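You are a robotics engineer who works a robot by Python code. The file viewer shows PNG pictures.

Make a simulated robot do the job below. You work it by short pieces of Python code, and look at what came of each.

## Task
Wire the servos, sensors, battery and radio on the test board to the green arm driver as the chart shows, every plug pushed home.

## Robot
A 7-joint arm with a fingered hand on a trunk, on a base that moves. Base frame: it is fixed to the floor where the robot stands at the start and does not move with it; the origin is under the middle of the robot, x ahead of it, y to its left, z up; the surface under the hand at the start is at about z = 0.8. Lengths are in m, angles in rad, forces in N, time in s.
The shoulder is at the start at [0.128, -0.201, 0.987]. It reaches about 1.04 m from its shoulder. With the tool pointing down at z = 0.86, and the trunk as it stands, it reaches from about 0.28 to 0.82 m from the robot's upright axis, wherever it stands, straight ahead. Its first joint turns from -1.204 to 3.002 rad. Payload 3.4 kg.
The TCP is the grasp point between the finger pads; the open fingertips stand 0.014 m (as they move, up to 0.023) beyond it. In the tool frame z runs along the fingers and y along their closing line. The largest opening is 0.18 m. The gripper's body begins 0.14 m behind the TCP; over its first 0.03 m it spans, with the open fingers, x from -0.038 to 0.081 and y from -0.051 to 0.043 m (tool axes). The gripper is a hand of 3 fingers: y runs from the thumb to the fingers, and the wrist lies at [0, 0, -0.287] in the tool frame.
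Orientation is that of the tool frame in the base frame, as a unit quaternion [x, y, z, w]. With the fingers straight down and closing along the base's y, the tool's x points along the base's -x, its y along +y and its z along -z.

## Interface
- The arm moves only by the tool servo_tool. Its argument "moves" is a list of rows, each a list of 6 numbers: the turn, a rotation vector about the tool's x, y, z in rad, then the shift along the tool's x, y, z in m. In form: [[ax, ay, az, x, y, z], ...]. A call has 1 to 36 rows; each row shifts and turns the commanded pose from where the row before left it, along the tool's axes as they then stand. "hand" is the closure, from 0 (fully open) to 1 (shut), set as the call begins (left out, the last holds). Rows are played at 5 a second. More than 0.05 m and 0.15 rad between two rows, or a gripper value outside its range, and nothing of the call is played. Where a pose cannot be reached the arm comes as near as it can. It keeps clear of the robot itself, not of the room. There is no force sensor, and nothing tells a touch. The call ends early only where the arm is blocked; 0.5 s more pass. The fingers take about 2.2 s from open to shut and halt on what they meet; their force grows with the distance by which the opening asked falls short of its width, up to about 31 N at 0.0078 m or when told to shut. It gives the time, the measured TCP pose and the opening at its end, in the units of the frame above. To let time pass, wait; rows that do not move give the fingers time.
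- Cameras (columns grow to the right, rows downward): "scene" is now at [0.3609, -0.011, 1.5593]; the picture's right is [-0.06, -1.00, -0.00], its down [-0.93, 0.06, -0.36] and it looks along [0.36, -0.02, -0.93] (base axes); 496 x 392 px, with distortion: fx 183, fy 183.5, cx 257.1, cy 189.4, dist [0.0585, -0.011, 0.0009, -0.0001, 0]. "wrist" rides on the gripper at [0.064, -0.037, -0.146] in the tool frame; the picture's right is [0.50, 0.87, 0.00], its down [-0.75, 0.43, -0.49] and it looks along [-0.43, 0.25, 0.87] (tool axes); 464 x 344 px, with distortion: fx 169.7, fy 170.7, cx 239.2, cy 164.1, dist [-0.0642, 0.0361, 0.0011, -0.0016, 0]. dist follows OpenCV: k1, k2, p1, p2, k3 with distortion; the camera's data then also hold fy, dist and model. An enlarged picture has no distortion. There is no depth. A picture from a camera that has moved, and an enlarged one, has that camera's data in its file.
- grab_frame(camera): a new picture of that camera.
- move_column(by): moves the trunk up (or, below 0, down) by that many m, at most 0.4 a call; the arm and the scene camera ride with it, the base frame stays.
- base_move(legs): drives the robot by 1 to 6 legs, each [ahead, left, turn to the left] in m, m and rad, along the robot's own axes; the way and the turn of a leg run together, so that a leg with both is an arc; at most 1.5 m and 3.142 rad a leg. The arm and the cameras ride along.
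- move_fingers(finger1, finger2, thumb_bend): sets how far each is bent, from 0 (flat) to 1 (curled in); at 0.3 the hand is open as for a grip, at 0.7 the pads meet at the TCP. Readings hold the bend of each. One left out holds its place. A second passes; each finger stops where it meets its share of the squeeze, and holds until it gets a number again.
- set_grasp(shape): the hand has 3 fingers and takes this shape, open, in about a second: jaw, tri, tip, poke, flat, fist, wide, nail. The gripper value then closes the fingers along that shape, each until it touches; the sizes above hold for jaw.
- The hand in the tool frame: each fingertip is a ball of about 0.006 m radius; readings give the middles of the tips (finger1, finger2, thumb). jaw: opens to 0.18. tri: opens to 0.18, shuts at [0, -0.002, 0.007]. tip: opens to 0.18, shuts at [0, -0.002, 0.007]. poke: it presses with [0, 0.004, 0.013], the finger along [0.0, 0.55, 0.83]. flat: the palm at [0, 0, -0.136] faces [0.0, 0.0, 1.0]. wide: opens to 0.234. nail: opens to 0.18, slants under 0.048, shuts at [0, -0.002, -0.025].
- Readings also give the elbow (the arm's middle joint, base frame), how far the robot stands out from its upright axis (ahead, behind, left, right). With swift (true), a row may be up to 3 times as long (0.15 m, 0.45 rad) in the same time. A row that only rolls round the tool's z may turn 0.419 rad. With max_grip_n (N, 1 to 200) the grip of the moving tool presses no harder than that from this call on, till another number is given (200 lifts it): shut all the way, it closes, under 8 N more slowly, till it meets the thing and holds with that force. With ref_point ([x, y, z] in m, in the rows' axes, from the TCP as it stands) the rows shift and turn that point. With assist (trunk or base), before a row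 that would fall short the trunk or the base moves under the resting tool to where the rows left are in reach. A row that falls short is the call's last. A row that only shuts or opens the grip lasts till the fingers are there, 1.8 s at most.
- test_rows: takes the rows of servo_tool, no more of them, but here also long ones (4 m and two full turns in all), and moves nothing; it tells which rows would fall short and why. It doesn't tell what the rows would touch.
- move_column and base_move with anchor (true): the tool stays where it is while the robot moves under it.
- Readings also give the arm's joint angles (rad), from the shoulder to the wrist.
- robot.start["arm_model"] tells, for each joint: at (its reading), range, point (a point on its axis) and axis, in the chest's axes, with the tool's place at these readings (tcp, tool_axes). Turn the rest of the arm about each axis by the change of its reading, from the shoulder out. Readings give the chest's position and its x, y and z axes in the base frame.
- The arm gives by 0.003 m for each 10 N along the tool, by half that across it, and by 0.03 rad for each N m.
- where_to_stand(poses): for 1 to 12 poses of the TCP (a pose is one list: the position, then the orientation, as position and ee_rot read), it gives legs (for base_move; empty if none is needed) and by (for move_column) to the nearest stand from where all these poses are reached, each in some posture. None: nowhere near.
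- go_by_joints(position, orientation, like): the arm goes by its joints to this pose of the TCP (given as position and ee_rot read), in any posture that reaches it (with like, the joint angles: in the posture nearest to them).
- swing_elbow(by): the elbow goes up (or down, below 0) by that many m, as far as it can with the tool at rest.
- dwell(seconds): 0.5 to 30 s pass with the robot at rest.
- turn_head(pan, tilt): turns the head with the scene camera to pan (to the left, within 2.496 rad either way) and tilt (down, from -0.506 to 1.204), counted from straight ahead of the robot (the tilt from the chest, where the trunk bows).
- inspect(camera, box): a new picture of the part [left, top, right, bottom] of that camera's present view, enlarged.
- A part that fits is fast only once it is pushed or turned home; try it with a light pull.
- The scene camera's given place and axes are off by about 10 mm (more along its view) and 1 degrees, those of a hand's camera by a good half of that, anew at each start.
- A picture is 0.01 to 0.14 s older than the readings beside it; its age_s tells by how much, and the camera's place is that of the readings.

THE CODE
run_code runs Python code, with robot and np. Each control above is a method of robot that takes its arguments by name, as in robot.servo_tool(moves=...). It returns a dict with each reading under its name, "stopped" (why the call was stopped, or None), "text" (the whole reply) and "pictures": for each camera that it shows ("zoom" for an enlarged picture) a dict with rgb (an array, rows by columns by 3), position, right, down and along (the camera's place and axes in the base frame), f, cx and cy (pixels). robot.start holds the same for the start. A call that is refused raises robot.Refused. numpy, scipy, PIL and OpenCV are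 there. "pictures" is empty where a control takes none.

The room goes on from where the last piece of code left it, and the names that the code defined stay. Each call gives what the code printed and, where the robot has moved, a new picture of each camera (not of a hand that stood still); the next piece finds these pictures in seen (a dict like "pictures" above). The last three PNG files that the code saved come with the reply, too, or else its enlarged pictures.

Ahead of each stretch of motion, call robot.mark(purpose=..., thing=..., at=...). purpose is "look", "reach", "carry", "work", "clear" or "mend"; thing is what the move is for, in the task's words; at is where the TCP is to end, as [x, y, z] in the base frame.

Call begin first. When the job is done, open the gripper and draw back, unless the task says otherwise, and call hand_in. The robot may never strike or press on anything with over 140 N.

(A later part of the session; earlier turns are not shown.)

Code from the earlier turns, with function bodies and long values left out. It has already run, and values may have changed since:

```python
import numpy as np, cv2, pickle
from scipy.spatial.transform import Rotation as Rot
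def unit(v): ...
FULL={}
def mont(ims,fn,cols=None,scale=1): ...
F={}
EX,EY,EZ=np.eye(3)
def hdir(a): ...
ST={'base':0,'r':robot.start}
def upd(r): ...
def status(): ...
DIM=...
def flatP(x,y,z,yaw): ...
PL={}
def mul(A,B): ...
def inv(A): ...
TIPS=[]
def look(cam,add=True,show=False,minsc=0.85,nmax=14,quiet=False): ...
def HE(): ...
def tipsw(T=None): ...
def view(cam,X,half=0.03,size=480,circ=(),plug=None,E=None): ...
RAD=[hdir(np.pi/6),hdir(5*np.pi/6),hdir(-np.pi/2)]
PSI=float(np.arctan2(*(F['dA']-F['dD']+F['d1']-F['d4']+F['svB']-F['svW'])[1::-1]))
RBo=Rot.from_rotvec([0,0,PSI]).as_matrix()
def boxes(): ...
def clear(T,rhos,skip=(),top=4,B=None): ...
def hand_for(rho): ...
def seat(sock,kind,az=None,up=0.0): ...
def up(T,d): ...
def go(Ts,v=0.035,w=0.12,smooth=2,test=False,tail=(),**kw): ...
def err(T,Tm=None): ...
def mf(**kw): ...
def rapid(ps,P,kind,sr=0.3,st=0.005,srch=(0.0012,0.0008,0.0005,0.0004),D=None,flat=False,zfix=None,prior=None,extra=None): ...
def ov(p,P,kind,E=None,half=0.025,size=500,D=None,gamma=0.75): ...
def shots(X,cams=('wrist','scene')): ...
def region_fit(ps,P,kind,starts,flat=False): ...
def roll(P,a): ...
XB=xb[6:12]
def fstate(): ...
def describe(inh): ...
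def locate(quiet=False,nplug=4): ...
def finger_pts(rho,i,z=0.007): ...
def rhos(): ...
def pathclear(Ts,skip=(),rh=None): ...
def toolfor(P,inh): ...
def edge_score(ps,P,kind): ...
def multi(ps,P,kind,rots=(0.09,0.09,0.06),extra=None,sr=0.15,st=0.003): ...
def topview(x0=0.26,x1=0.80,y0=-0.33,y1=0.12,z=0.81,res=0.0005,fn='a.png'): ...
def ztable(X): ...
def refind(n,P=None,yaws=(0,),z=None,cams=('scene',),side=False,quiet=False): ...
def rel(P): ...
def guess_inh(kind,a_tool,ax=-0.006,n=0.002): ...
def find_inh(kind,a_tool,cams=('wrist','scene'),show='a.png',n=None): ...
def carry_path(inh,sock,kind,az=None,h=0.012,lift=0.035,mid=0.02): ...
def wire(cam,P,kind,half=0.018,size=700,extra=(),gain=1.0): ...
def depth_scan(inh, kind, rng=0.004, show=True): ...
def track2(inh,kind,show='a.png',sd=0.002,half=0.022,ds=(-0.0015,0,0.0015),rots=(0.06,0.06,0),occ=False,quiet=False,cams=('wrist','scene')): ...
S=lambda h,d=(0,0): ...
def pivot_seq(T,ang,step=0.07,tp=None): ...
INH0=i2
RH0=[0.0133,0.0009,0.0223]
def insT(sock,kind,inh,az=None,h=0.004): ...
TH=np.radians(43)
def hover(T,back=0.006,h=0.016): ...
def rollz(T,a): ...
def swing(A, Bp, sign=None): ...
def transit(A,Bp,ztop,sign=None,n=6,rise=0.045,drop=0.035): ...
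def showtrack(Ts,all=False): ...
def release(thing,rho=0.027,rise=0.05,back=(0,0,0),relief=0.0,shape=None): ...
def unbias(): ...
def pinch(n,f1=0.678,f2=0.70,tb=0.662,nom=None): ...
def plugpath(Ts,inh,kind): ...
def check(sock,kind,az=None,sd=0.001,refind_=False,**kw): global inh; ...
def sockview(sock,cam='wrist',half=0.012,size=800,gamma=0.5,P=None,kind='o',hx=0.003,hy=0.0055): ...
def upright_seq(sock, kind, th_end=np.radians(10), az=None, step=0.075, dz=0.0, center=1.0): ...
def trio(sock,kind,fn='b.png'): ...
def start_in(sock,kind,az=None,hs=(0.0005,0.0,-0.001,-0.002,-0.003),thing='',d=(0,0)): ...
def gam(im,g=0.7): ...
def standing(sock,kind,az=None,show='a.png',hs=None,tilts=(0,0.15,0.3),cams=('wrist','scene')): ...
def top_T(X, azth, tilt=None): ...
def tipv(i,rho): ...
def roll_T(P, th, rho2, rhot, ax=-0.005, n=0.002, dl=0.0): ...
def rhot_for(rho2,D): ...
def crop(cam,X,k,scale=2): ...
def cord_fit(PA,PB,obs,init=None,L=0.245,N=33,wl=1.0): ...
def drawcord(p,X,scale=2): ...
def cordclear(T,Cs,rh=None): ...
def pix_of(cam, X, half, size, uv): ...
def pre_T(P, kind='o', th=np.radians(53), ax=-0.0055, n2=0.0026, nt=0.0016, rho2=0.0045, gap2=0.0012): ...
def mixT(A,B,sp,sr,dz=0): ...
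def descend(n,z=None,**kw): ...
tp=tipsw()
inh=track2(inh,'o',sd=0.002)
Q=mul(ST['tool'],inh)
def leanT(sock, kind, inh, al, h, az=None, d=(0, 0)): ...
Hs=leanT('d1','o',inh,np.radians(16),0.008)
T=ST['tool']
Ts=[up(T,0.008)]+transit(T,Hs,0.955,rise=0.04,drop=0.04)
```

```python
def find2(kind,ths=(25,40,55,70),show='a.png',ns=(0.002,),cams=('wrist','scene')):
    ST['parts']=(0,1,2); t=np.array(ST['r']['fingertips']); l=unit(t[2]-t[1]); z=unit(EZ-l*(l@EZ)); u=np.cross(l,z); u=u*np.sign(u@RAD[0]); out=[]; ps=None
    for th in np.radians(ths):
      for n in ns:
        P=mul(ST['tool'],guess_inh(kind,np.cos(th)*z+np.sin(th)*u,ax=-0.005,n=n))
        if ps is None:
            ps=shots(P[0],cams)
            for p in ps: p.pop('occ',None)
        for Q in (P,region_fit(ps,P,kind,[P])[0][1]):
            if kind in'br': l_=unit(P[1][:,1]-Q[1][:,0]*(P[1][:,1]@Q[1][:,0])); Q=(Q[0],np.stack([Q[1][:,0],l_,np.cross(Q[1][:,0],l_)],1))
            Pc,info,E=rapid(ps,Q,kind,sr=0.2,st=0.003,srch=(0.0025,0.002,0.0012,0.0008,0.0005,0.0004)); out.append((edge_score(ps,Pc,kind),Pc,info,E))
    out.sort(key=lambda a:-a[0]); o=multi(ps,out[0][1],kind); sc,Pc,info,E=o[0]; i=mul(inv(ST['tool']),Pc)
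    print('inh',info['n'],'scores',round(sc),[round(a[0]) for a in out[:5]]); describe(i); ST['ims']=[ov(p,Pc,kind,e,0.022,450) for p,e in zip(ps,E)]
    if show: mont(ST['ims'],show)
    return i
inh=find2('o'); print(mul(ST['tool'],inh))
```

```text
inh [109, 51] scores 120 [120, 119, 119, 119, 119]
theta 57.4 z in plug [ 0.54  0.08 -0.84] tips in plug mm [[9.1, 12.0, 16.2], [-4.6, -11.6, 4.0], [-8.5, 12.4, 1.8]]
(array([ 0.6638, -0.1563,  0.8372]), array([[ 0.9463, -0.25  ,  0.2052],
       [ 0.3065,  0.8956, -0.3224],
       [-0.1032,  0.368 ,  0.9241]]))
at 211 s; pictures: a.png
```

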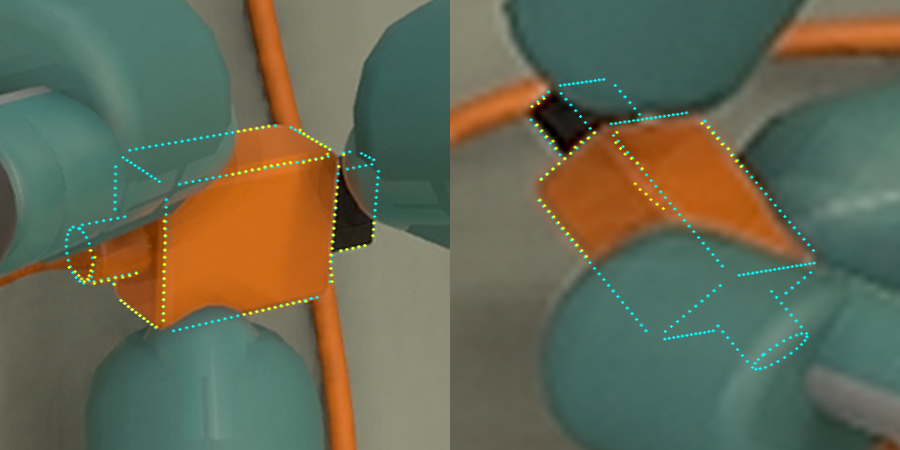

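```python
for k in range(3): upd(robot.dwell(seconds=0.7)); fstate()
locate(); look('scene',add=False,quiet=True); inh=track2(inh,'o',sd=0.001); describe(inh)
```

```text
t 212.0 bend [0.68, 0.65, 0.69] rho [10.9, 16.5, 15.5] lat [-0.9, 10.4, -0.2] z [ 7.3  8.4 10. ]
t 212.7 bend [0.68, 0.65, 0.69] rho [10.9, 16.5, 15.5] lat [-0.9, 10.4, -0.2] z [ 7.3  8.4 10. ]
t 213.4 bend [0.68, 0.65, 0.69] rho [10.9, 16.5, 15.5] lat [-0.9, 10.4, -0.2] z [ 7.3  8.4 10. ]
locate 0 ['link', 'ch5', 'ch4', 'o4L', 'o4R', 'o3L'] rms 0.31 sd [0.33 0.63 0.3 ] vis-read mm [ 0.8  0.6 -0.6] mrad [1. 3. 2.]
inh [110, 49] scores [(117, np.float64(0.1)), (117, np.float64(0.1)), (116, np.float64(0.1)), (116, np.float64(0.1)), (116, np.float64(0.1)), (116, np.float64(0.1))] moved mm [ 0.  -0.1 -0.1] deg [ 0.7  0.1 -0.7]
theta 57.3 z in plug [ 0.54  0.07 -0.84] tips in plug mm [[8.9, 12.5, 16.2], [-4.5, -11.4, 4.1], [-8.7, 12.5, 1.7]]
at 213 s; pictures: scene, wrist, a.png
```

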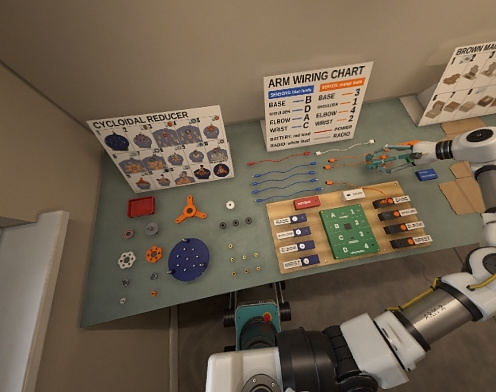

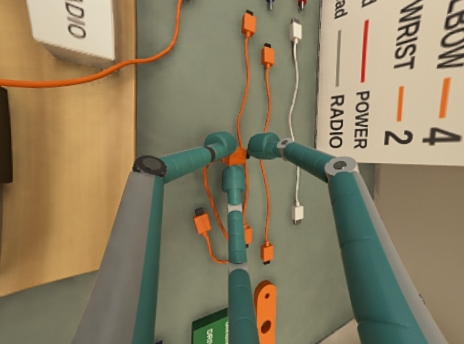

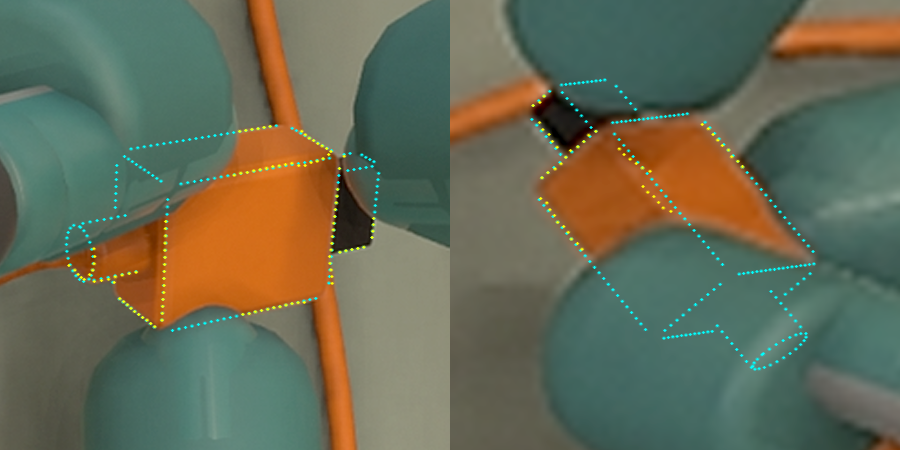

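```python
for al in(10,15,20,25): print(al,clear(leanT('d1','o',inh,np.radians(al),-0.001),rhos(),top=2))
Hs=leanT('d1','o',inh,np.radians(18),0.008); T=ST['tool']; Ts=transit(T,Hs,0.955,rise=0.015,drop=0.04); print(swing(T,Hs)[1:],Hs[1][:,2])
showtrack(Ts); print(go(Ts,v=0.03,w=0.125,test=True)); print(pathclear(Ts[1:]),plugpath(Ts,inh,'o'))
```

```text
10 [(0.4, 'driver', 'f1.47'), (24.7, 'board', 'f1.47')]
15 [(2.8, 'driver', 'f1.47'), (27.1, 'board', 'f1.47')]
20 [(5.1, 'driver', 'f1.47'), (29.4, 'board', 'f1.47')]
25 [(7.3, 'driver', 'f1.47'), (31.6, 'board', 'f1.47')]
(np.float64(0.6075593549940772), np.float64(3.0503350131331812)) [ 0.6349 -0.0016 -0.7726]
[ 0.59  2.57 -0.54  2.49  2.86 -0.07  3.  ] 97.9 elbow [ 0.028 -0.048  1.3  ] wrist [ 0.278 -0.064  1.036]
max ik err mm 280.8
would fall short: row 7, 8, 9, 10, 11, 12, 13, 14, 15, 16, 17, 18, 19, 20, 21, 22, 23, 24, 25, 26, 28 (row 7: joint 2, 7 at its end (1 is at the shoulder); short by 0.012 m and 0.122 rad; another posture of the arm reaches the last pose; with assist the robot looks for a place from which the rows are in reach)
(((13.2, 'driver', 'f1.47'), 44), 45) (0.0074, 'driver', 24, 25)
at 213 s; pictures: scene, wrist
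```

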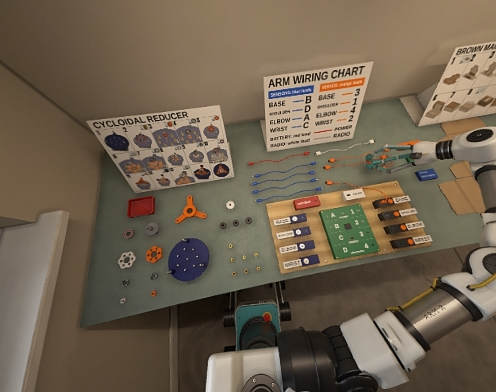

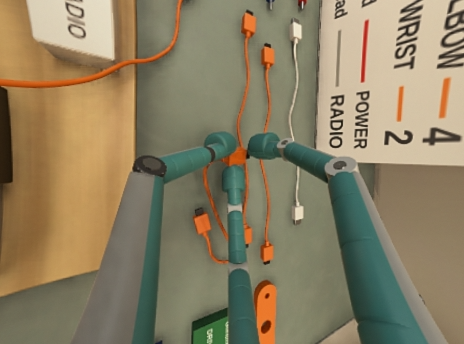

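```python
Ts=transit(T,Hs,0.955,sign=-1,rise=0.015,drop=0.04); showtrack(Ts); msg=go(Ts,v=0.03,w=0.13,test=True); print(msg,pathclear(Ts[1:]),plugpath(Ts,inh,'o'))
if msg.startswith('every'):
    go(Ts,v=0.03,w=0.13); fstate(); check('d1','o',sd=0.0005,show=None); mont(ST['ims'],'a.png'); mont([view('scene',np.array([0.56,-0.14,0.83]),0.17,800)],'b.png')
```

```text
[ 1.46  2.1  -0.94  2.23 -1.44  0.92  0.64] 0.0 elbow [-0.072 -0.171  1.083] wrist [ 0.267 -0.061  1.088]
max ik err mm 0.0
every row is in reach (((13.2, 'driver', 'f1.47'), 45), 46) (0.0074, 'driver', 25, 26)
rows 28 t 220.3 read-cmd mm [-2.7  2.3  2.6] mrad [ 2. -1.  2.] gap 0.0 bend [0.68, 0.71, 0.7] elbow z 0.8329
t 220.3 bend [0.68, 0.71, 0.7] rho [10.9, 4.0, 5.6] lat [-0.9, 13.6, 0.3] z [7.3 4.4 6.2]
locate 11 [] rms 0.63 sd [0.08 0.06 0.07] vis-read mm [ 1.2  0.  -2.2] mrad [ 1. -1.  1.]
inh [2, 8] scores [(7, np.float64(-0.6)), (7, np.float64(-0.2)), (1, np.float64(0.0)), (1, np.float64(0.0)), (1, np.float64(0.1)), (1, np.float64(0.4))] moved mm [2.8 2.2 1.4] deg [10.9 -4.   3. ]
pinch 11.5 theta 61.4 z in plug [ 0.48 -0.12 -0.87] tips in plug mm [[7.6, 12.4, 12.1], [-13.1, -0.1, 5.7], [-4.8, 7.8, 7.2]]
d1 tip off mm [-5.2  -4.68] tip h 6.6 face h 13.07 tilt/yaw deg [-4.4 22.1 -9.9]
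at 220 s; pictures: scene, wrist, a.png, b.png
```

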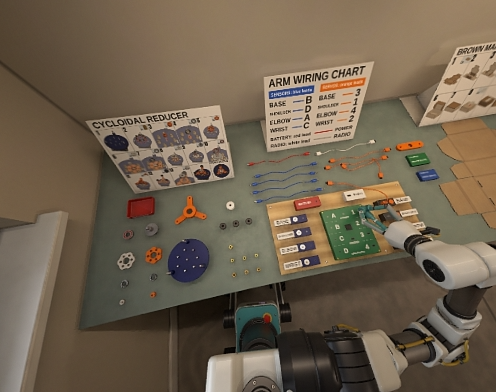

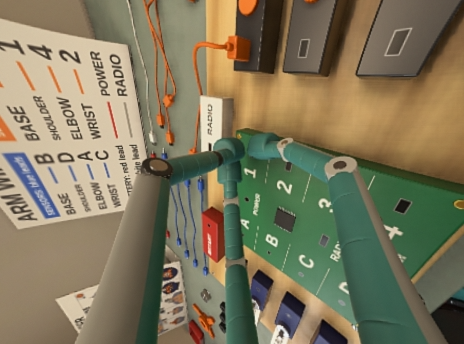

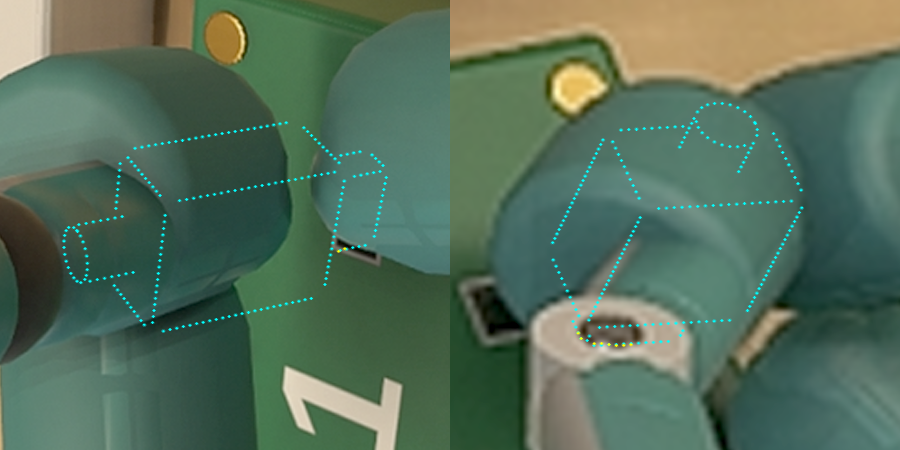

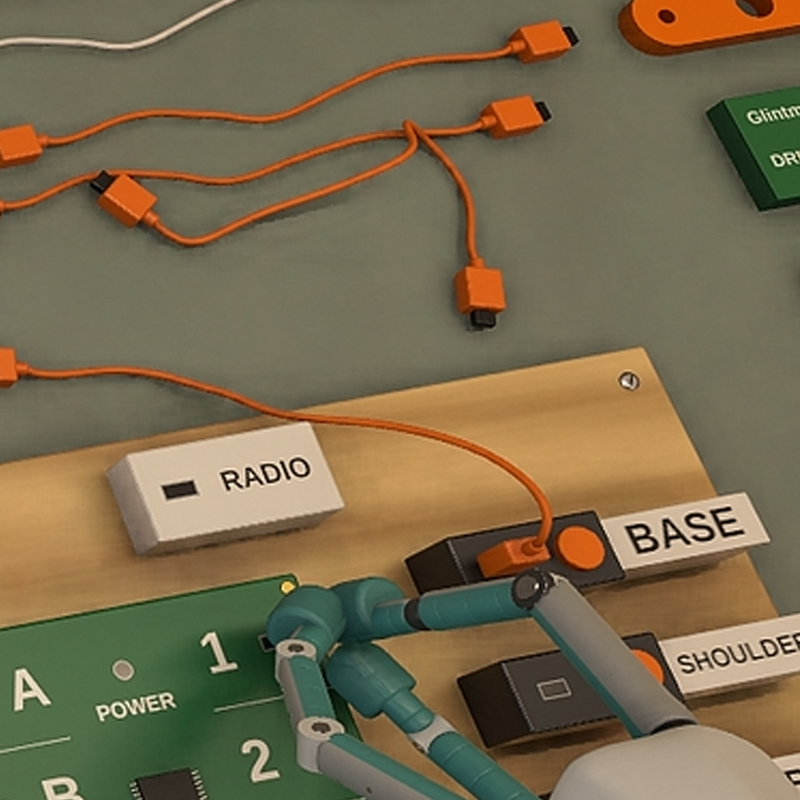

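```python
Xv=np.array([0.56,-0.14,0.83]); rs=pix_of('scene',Xv,0.17,800,[(130,200),(481,288)]); pts=[t+d*(0.806-t[2])/d[2] for t,d in rs]
ims=refind('o2R',flatP(*pts[0],0.85),yaws=(0,0.2,-0.2))+refind('o2L',flatP(*pts[1],-2.9),yaws=(0,0.3,-0.3))+refind('o3R')+refind('o3L')+refind('o4L'); mont(ims,'a.png')
topview(0.54,0.82,-0.32,0.10,0.803).save('b.png')
```

```text
o2R [ 0.6754 -0.0614  0.8048] 0.725 [161] 152 0.56
o2L [ 0.6184 -0.2094  0.8046] 2.945 [188] 177 0.52
o3R [ 0.7059 -0.2528  0.8045] -1.423 [189] 177 0.32
o3L [0.6741 0.0121 0.8049] 1.776 [185] 176 0.58
o4L [ 0.7068 -0.0157  0.8049] 1.742 [181] 173 0.58
at 220 s; pictures: a.png, b.png
```

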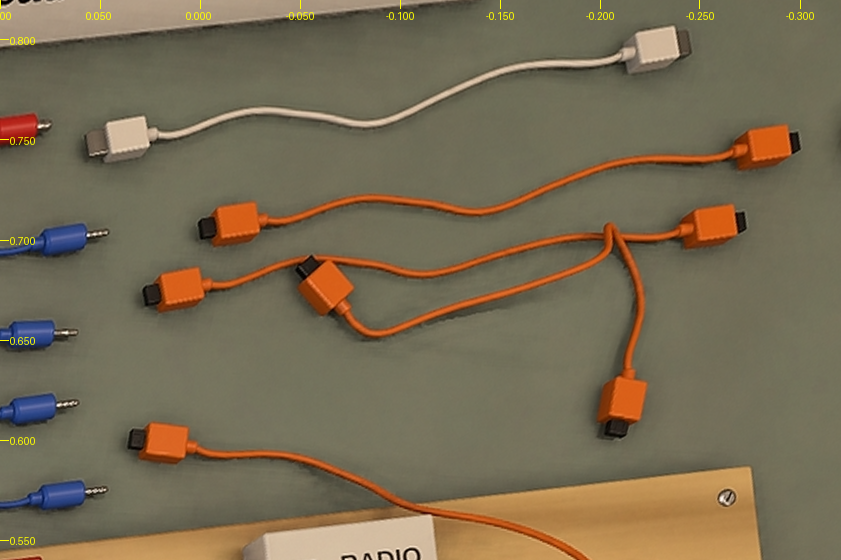

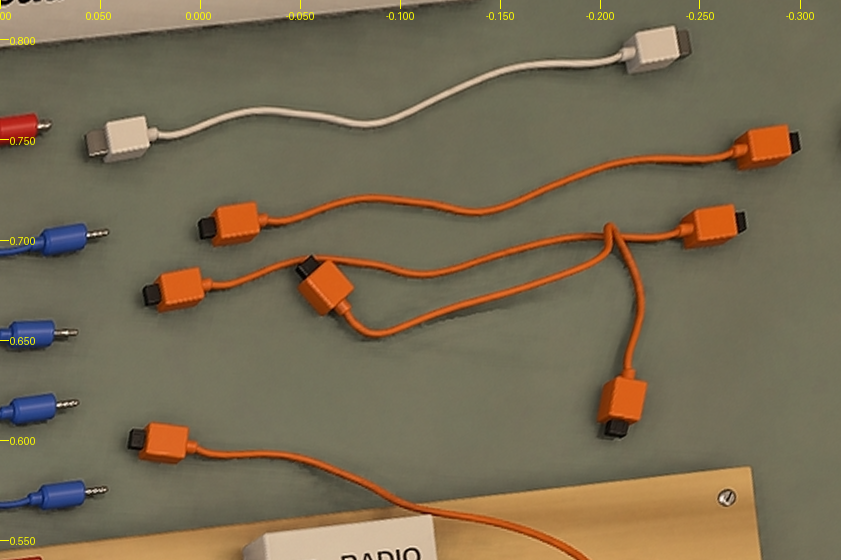

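```python
RHP=[0.0130,0.0021,0.031]; GK=dict(th=np.radians(60),rho2=0.0018,ax=-0.0048,n2=0.0024,nt=0.0021,gap2=0.001)
Tg=pre_T(PL['o2R'],**GK); print(((np.array([tipv(i,r) for i,r in enumerate(RHP)])@Tg[1].T+Tg[0]-PL['o2R'][0])@PL['o2R'][1]*1e3).round(1)); print(clear(Tg,RHP,top=5))
H=hover(Tg,0.003,0.016); T=ST['tool']; print(swing(T,H,1)[1:]); Ts=transit(T,H,0.92,sign=1,rise=0.03,drop=0.03); showtrack(Ts); print(go(Ts,v=0.04,w=0.145,test=True),pathclear(Ts,rh=RHP))
i_=mul(inv(Tg),PL['o2R'])
for al in(0,8,12,16): print(al,clear(leanT('d1','o',i_,np.radians(al),-0.001),[0.013,0.001,0.024],top=1))
```

```text
[[  6.6 -19.2   9. ]
 [ -5.  -14.6   2.3]
 [ -5.1  17.5   1.9]]
[(0.9, 'table', 'th.0'), (1.1, 'o2R', 'f2.0'), (39.6, 'o4L', 'f1.47'), (43.8, 'o3L', 'th.47'), (58.3, 'radio', 'th.30')]
(np.float64(0.41633094501288925), np.float64(3.6745136501148647))
[-0.18  2.55 -0.42  1.47  0.41  0.85  2.97] 0.0 elbow [ 0.26  -0.049  1.235] wrist [ 0.566 -0.171  1.078]
max ik err mm 18.0
every row is in reach (((9.2, 'o2R', 'f2.0'), 52), 53)
0 [(-3.2, 'driver', 'f1.47')]
8 [(-0.3, 'driver', 'f1.47')]
12 [(1.1, 'driver', 'f1.47')]
16 [(2.4, 'driver', 'f1.47')]
at 220 s; pictures: scene, wrist
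```

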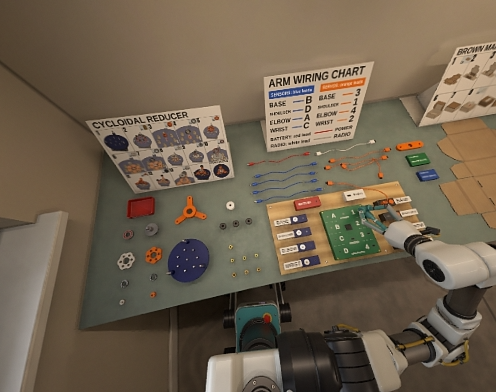

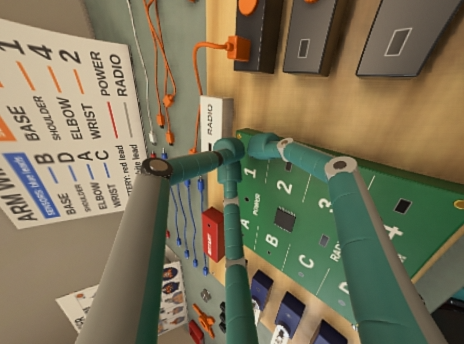

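```python
robot.mark(purpose='mend',thing='orange lead plug dropped on the table',at=[float(x) for x in Tg[0]])
H=hover(Tg,0.003,0.018); Ts=transit(T,H,0.92,sign=1,rise=0.03,drop=0.03)
go(Ts,v=0.04,w=0.145,hand=hand_for(0.02)); mf(finger1=0.672,finger2=0.72,thumb_bend=0.597); locate(); look('scene',add=False,quiet=True); err(H); status()
P=PL['o2R']; ims=refind('o2R',cams=('wrist','scene')); print('moved',(PL['o2R'][0]-P[0])*1e3); rel(PL['o2R']); mont(ims,'a.png')
```

```text
rows 28 t 226.6 read-cmd mm [-0.8  2.9  2.3] mrad [ 2. -5.  5.] gap 0.0282 bend [0.64, 0.64, 0.64] elbow z 1.2411
t 227.4 bend [0.67, 0.72, 0.59] rho [13.7, 0.9, 30.8] lat [-1.5, -0.3, -0.0] z [7.1 3.9 7.9]
locate 0 ['radT', 'ch5', 'ch4', 'link', 'o2R', 'o3L', 'o1L', 'o4L'] rms 0.68 sd [0.27 0.14 0.14] vis-read mm [ 0.9  0.9 -1.5] mrad [-2.  1. -0.]
tool-aim mm [1.66 1.67 0.47] mrad [ 3. -7.  4.]
t 227.4 pos [0.6774, -0.0772, 0.834] gap 0.0245 bend [0.67, 0.72, 0.59] q [-0.148, 2.527, -0.403, 1.484, 0.346, 0.833, 3.009] elbow [0.2488, -0.0539, 1.2411] base [-0.0602, 0.3809, 0.004] chest [0.0539, 0.3739, 0.9945]
o2R [ 0.6752 -0.0613  0.8049] 0.726 [120, 82] 192 0.67
moved [-0.1843  0.0614  0.059 ]
tips in plug mm [[7.3, -17.7, 28.3], [-5.9, -13.8, 24.2], [-5.1, 17.6, 19.3]]
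at 227 s; pictures: scene, wrist, a.png
```

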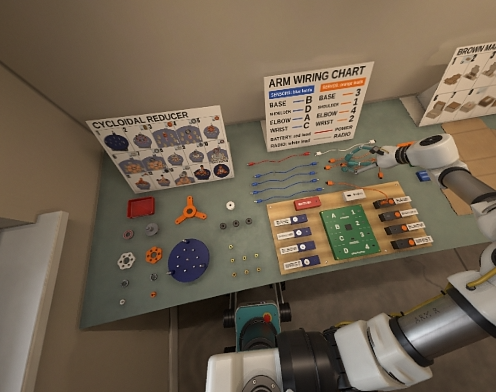

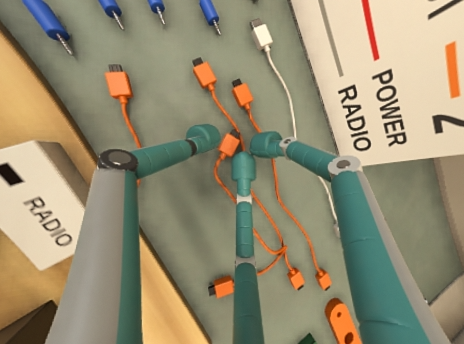

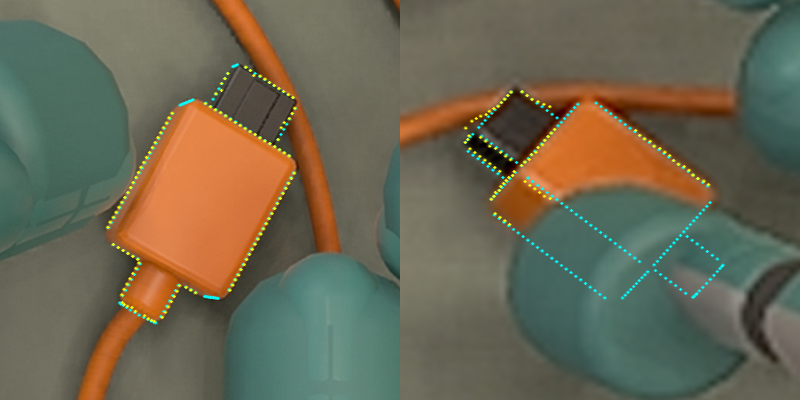

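```python
def pre_T(P,kind='o',th=np.radians(58),ax=-0.0048,n2=0.0024,nt=0.0021,gap2=0.001,t2=None,zt=0.008):
    t2=np.array(ST['r']['fingertips'][1]) if t2 is None else np.array(t2); Dc=DIM[kind]['W']+0.0115
    tt=np.array([0,t2[1]-np.sqrt(Dc**2-t2[0]**2-(zt-t2[2])**2),zt]); lt=unit(tt-t2); zt_=unit(EZ-lt*(lt@EZ))
    Q=roll(P,-np.arcsin((n2-nt)/Dc)); a,l,nn=Q[1].T; z=np.cos(th)*a-np.sin(th)*nn
    R=np.stack([l,z,np.cross(l,z)],1)@np.stack([lt,zt_,np.cross(lt,zt_)],1).T
    return P[0]+a*ax+nn*(n2+nt)/2-l*gap2-R@(tt+t2)/2,R
def clear2(T,skip=(),top=3):
    tp=np.array(ST['r']['fingertips']); Pp=[];Rr=[];lab=[]
    for i in range(3):
        p,r=finger_pts(tp[i]@RAD[i],i,z=tp[i][2]); Pp+=list(p);Rr+=list(r);lab+=[('f1','f2','th')[i]+'.%d'%k for k in range(len(r))]
    Pp=np.array(Pp)@T[1].T+T[0]; Rr=np.array(Rr); out=[]
    for n,(c,R,h) in boxes().items():
        if n in skip: continue
        q=np.abs((Pp-c)@R)-h; d=np.linalg.norm(np.maximum(q,0),axis=1)+np.minimum(q.max(1),0)-Rr
        for f in range(3): k=f*51+d[f*51:f*51+51].argmin(); out.append((round(float(d[k])*1e3,1),n,lab[k]))
    return sorted(out)[:top]
P=PL['o2R']
for th in(52,56,60):
    Tg=pre_T(P,th=np.radians(th)); print(th,((tipsw(Tg)-P[0])@P[1]*1e3).round(1).tolist(),clear2(Tg,top=4))
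Tg=pre_T(P,th=np.radians(60)); print(go([hover(Tg,0.001,0.008),Tg],v=0.008,w=0.06,test=True))
```

```text
52 [[8.1, -18.3, 7.6], [-4.8, -14.4, 2.4], [-5.4, 17.3, 2.7]] [(-2.5, 'table', 'f2.47'), (0.7, 'o2R', 'f2.0'), (1.9, 'table', 'th.0'), (3.8, 'o2R', 'th.0')]
56 [[8.4, -18.3, 6.7], [-4.8, -14.4, 2.4], [-5.4, 17.3, 2.7]] [(-1.6, 'table', 'f2.47'), (0.7, 'o2R', 'f2.0'), (1.9, 'table', 'th.0'), (3.8, 'o2R', 'th.0')]
60 [[8.6, -18.3, 5.8], [-4.8, -14.4, 2.4], [-5.3, 17.3, 2.7]] [(-0.8, 'table', 'f2.47'), (0.7, 'o2R', 'f2.0'), (2.0, 'table', 'th.0'), (3.8, 'o2R', 'th.0')]
every row is in reach
at 227 s; pictures: scene, wrist
```

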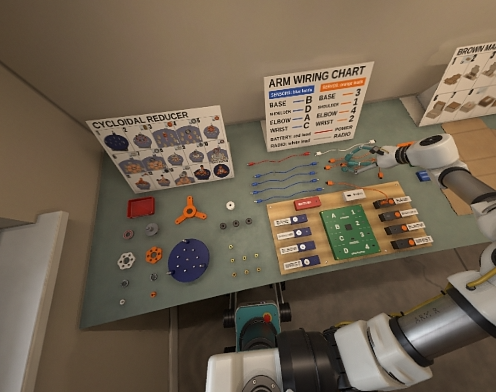

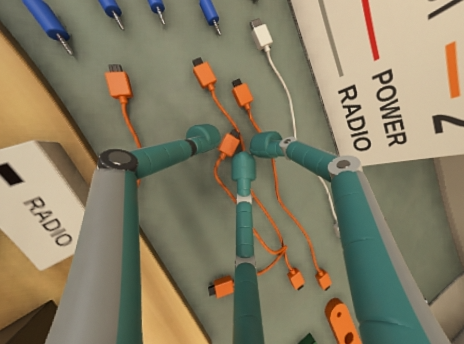

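```python
status(); print(RAD, INH0, RH0, TH)
```

```text
t 227.4 pos [0.6774, -0.0772, 0.834] gap 0.0245 bend [0.67, 0.72, 0.59] q [-0.148, 2.527, -0.403, 1.484, 0.346, 0.833, 3.009] elbow [0.2488, -0.0539, 1.2411] base [-0.0602, 0.3809, 0.004] chest [0.0539, 0.3739, 0.9945]
[array([0.866, 0.5  , 0.   ]), array([-0.866,  0.5  ,  0.   ]), array([ 0., -1.,  0.])] (array([ 0.0011, -0.0109,  0.0104]), array([[ 0.6437, -0.0765,  0.7615],
       [ 0.012 , -0.9939, -0.11  ],
       [ 0.7652,  0.08  , -0.6388]])) [0.0133, 0.0009, 0.0223] 0.7504915783575618
at 227 s; pictures: none, as the robot has not moved
```

```python
import linecache
print(set(t[3] for t in TIPS))
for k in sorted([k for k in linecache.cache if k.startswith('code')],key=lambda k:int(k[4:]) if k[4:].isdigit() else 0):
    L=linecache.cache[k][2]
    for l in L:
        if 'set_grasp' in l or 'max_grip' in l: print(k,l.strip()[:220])
print(ST['r']['text'])
print(XB)
```

```text
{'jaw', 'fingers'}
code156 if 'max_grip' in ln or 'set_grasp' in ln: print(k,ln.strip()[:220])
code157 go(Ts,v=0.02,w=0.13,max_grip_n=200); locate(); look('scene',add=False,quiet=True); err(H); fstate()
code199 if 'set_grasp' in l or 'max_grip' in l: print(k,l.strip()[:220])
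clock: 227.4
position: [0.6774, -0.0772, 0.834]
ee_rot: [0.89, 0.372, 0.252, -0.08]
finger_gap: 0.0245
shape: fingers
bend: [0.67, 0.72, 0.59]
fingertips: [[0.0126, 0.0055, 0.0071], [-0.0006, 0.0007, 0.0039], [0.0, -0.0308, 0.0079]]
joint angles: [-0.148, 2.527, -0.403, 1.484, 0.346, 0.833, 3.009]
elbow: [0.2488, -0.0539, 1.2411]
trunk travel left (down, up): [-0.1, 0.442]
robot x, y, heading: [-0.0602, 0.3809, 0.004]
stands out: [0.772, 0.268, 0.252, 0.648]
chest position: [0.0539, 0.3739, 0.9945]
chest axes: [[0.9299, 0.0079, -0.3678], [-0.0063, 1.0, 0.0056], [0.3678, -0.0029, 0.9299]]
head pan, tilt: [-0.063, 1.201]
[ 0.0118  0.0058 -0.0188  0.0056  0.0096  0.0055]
at 227 s; pictures: none, as the robot has not moved
```

```python
locate(); look('scene',add=False,quiet=True)
P=PL['o2R']
mont([gam(FULL['wrist']['rgb']),gam(FULL['scene']['rgb'])],'a.png',scale=1.6)
mont([gam(view('wrist',P[0],0.05,600)),gam(view('scene',P[0],0.06,600))],'b.png')
im=topview(0.26,0.86,-0.36,0.42,0.805,0.0006,'c.png')
```

```text
locate 0 ['radT', 'ch5', 'ch4', 'link', 'o2R', 'o3L', 'o1L', 'o4L'] rms 0.71 sd [0.27 0.14 0.14] vis-read mm [ 0.9  1.  -1.5] mrad [-2.  1. -0.]
at 227 s; pictures: a.png, b.png, c.png
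```

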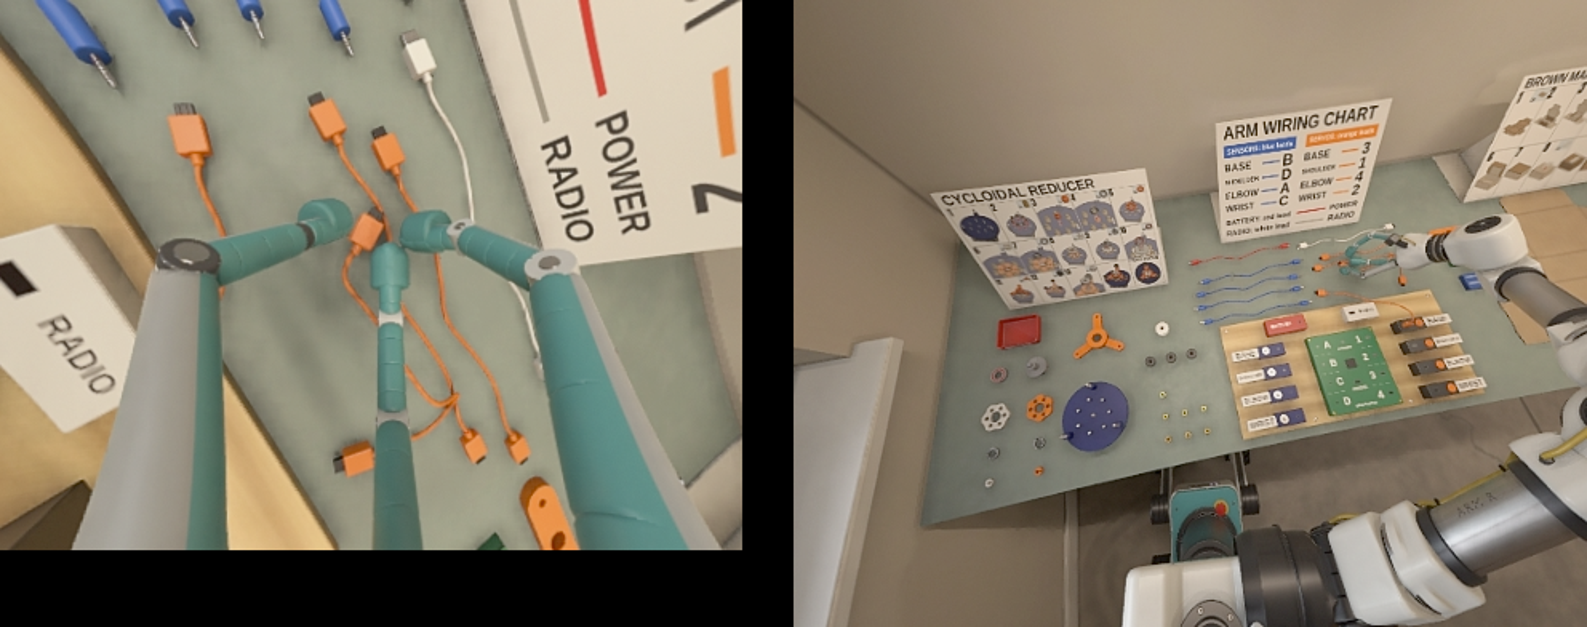

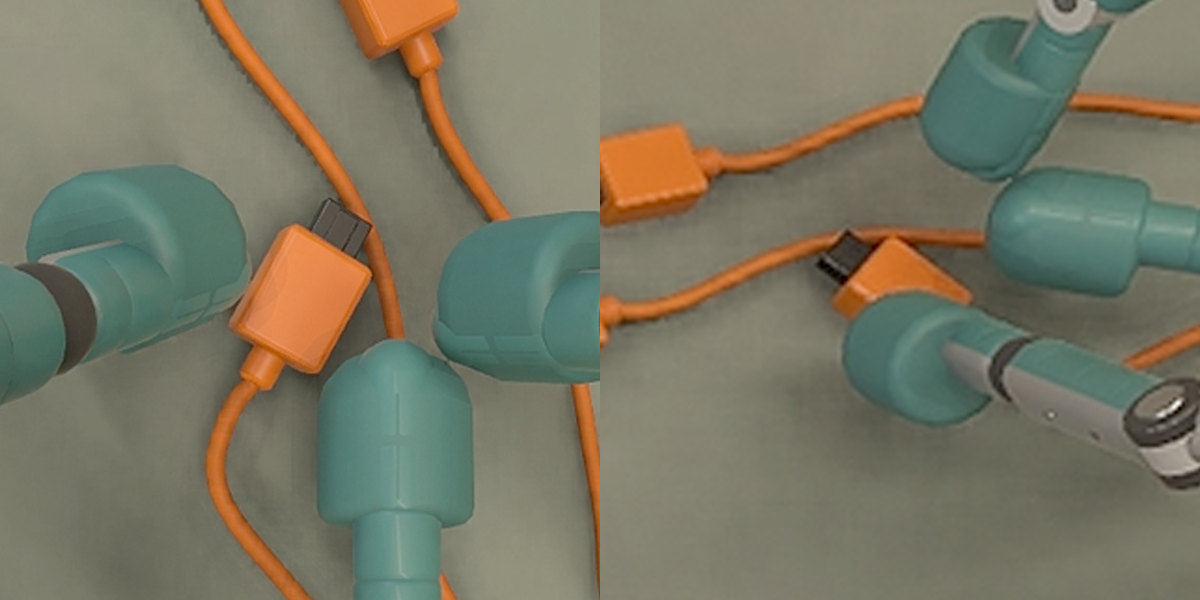

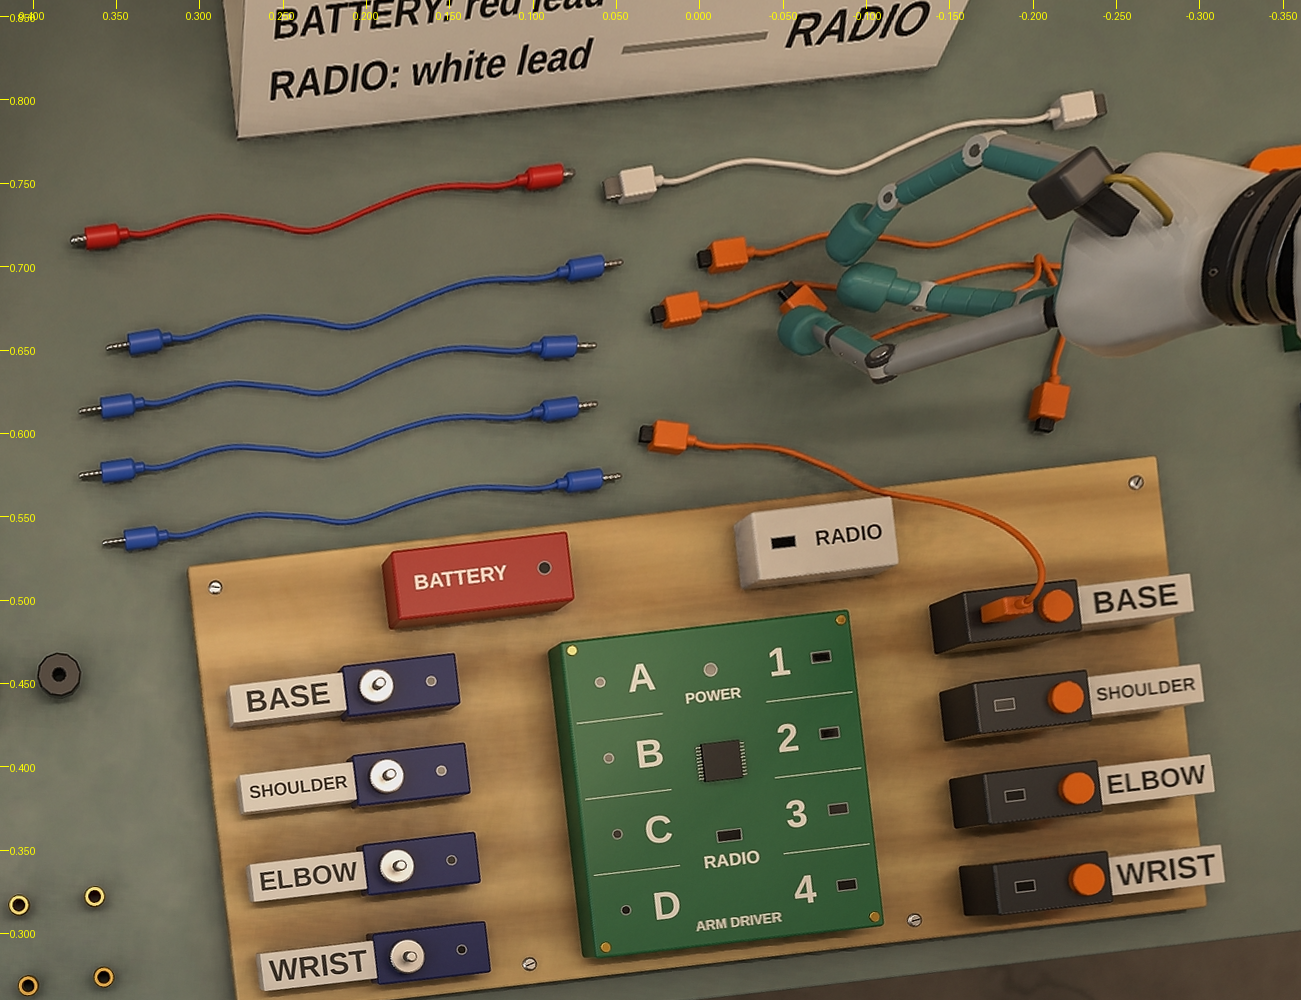

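```python
ims=refind('o2R',cams=('wrist','scene'))
Tg=pre_T(PL['o2R'],th=np.radians(60)); print(clear2(Tg,skip=('o2R',)))
robot.mark(purpose='mend',thing='orange lead: plug for driver socket 1',at=[float(x) for x in Tg[0]])
Tg=descend('o2R',th=np.radians(60))
mont([gam(view('wrist',PL['o2R'][0],0.03,600)),gam(view('scene',PL['o2R'][0],0.03,600))],'b.png')
```

```text
o2R [ 0.6752 -0.0613  0.8049] 0.724 [119, 85] 194 0.63
[(-0.8, 'table', 'f2.47'), (2.0, 'table', 'th.0'), (4.1, 'table', 'f1.0')]
rows 6 t 229.0 read-cmd mm [0.9 3.2 1.7] mrad [-1. -4.  5.] gap 0.0246 bend [0.67, 0.72, 0.59] elbow z 1.1995
locate 0 ['radT', 'ch4', 'o2R', 'o4L', 'o3L', 'o1L'] rms 0.55 sd [0.31 0.32 0.11] vis-read mm [-0.4  0.9 -1.4] mrad [ 4. -1. -1.]
tool-aim mm [ 0.4   0.04 -0.59] mrad [ 3. -0. -0.]
o2R [ 0.675  -0.061   0.8049] 0.711 [120, 92] 175 0.68
moved [-0.2  0.3  0. ] -0.013
tips in plug mm [[8.6, -21.2, 4.0], [-4.3, -15.1, 1.6], [-5.2, 16.6, 2.5]]
t 229.0 bend [0.67, 0.72, 0.59] rho [13.9, 0.9, 30.8] lat [1.0, -0.3, -0.0] z [7.2 3.9 7.9]
at 229 s; pictures: scene, wrist, a.png, b.png
```

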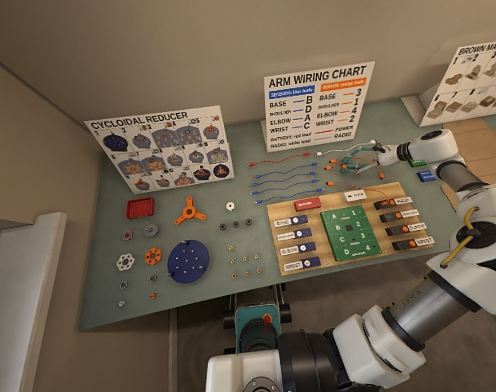

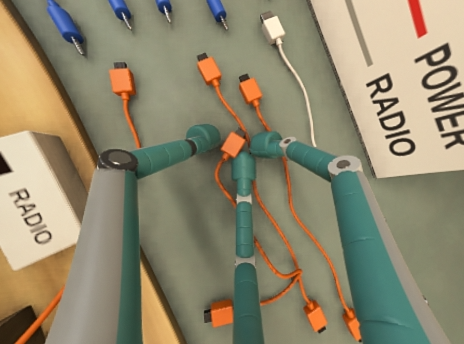

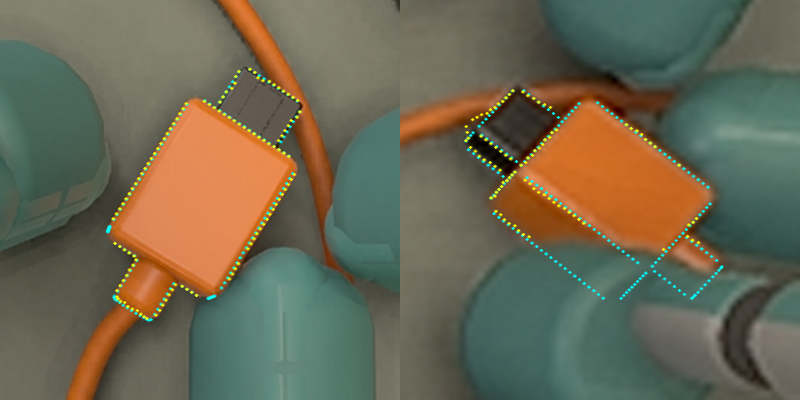

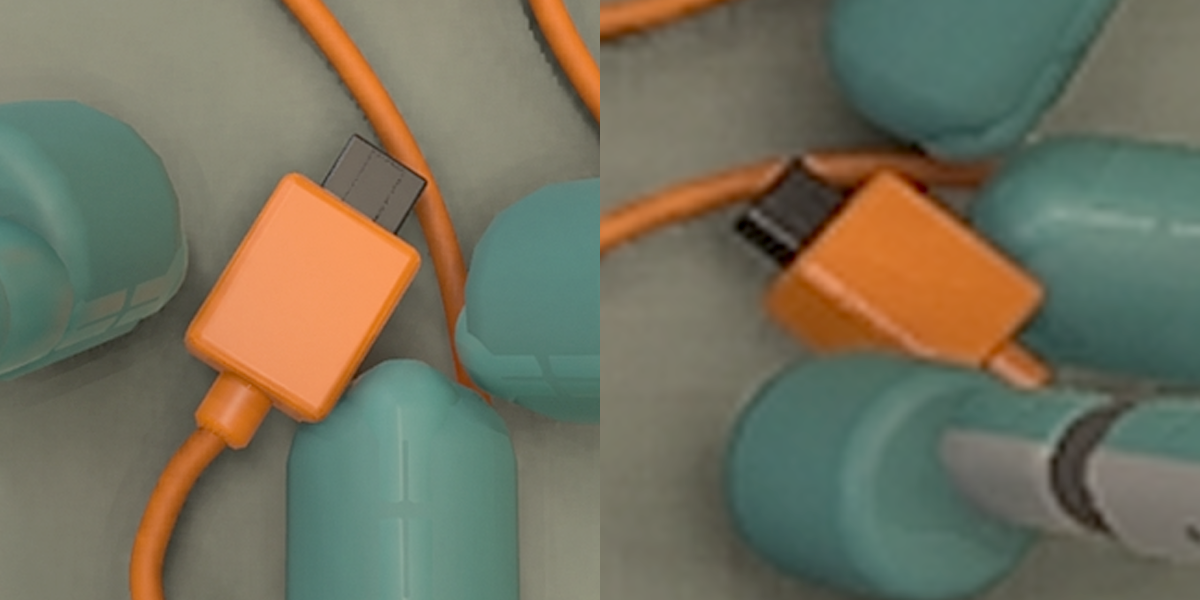

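```python
inh=pinch('o2R',f1=0.672,f2=0.73,tb=0.657)
mont([gam(view('wrist',mul(ST['tool'],inh)[0],0.03,600)),gam(view('scene',mul(ST['tool'],inh)[0],0.03,600))],'b.png')
```

```text
t 230.2 bend [0.66, 0.73, 0.65] rho [14.8, -1.8, 18.5] lat [-0.9, -6.3, -0.8] z [8.1 2.1 8.4]
locate 0 ['radT', 'ch4', 'o1L'] rms 0.82 sd [0.68 0.45 0.16] vis-read mm [ 0.6  1.8 -1.8] mrad [19.  2. -1.]
pinch dist 24.6 tips h [10.3 11.2  6.2]
inh [137] scores [106, 106, 38] sd [7.4  7.85 2.78 0.06 0.03 0.27]
theta 63.5 z in plug [ 0.45 -0.09 -0.89] tips in plug mm [[14.7, -9.9, 9.2], [4.2, -10.2, 10.6], [-3.6, 9.2, -2.3]]
inh [136, 46] scores [(113, np.float64(0.4)), (110, np.float64(-0.4)), (110, np.float64(-0.4)), (108, np.float64(-2.1)), (108, np.float64(-2.2)), (107, np.float64(-2.2))] moved mm [ 0.1 -0.2 -0.3] deg [-0.1  0.9 -0.4]
theta 62.6 z in plug [ 0.46 -0.09 -0.88] tips in plug mm [[14.5, -9.6, 9.7], [4.0, -10.0, 11.0], [-3.7, 9.3, -2.0]]
lowest mm -2.7
at 231 s; pictures: scene, wrist, a.png, b.png
```

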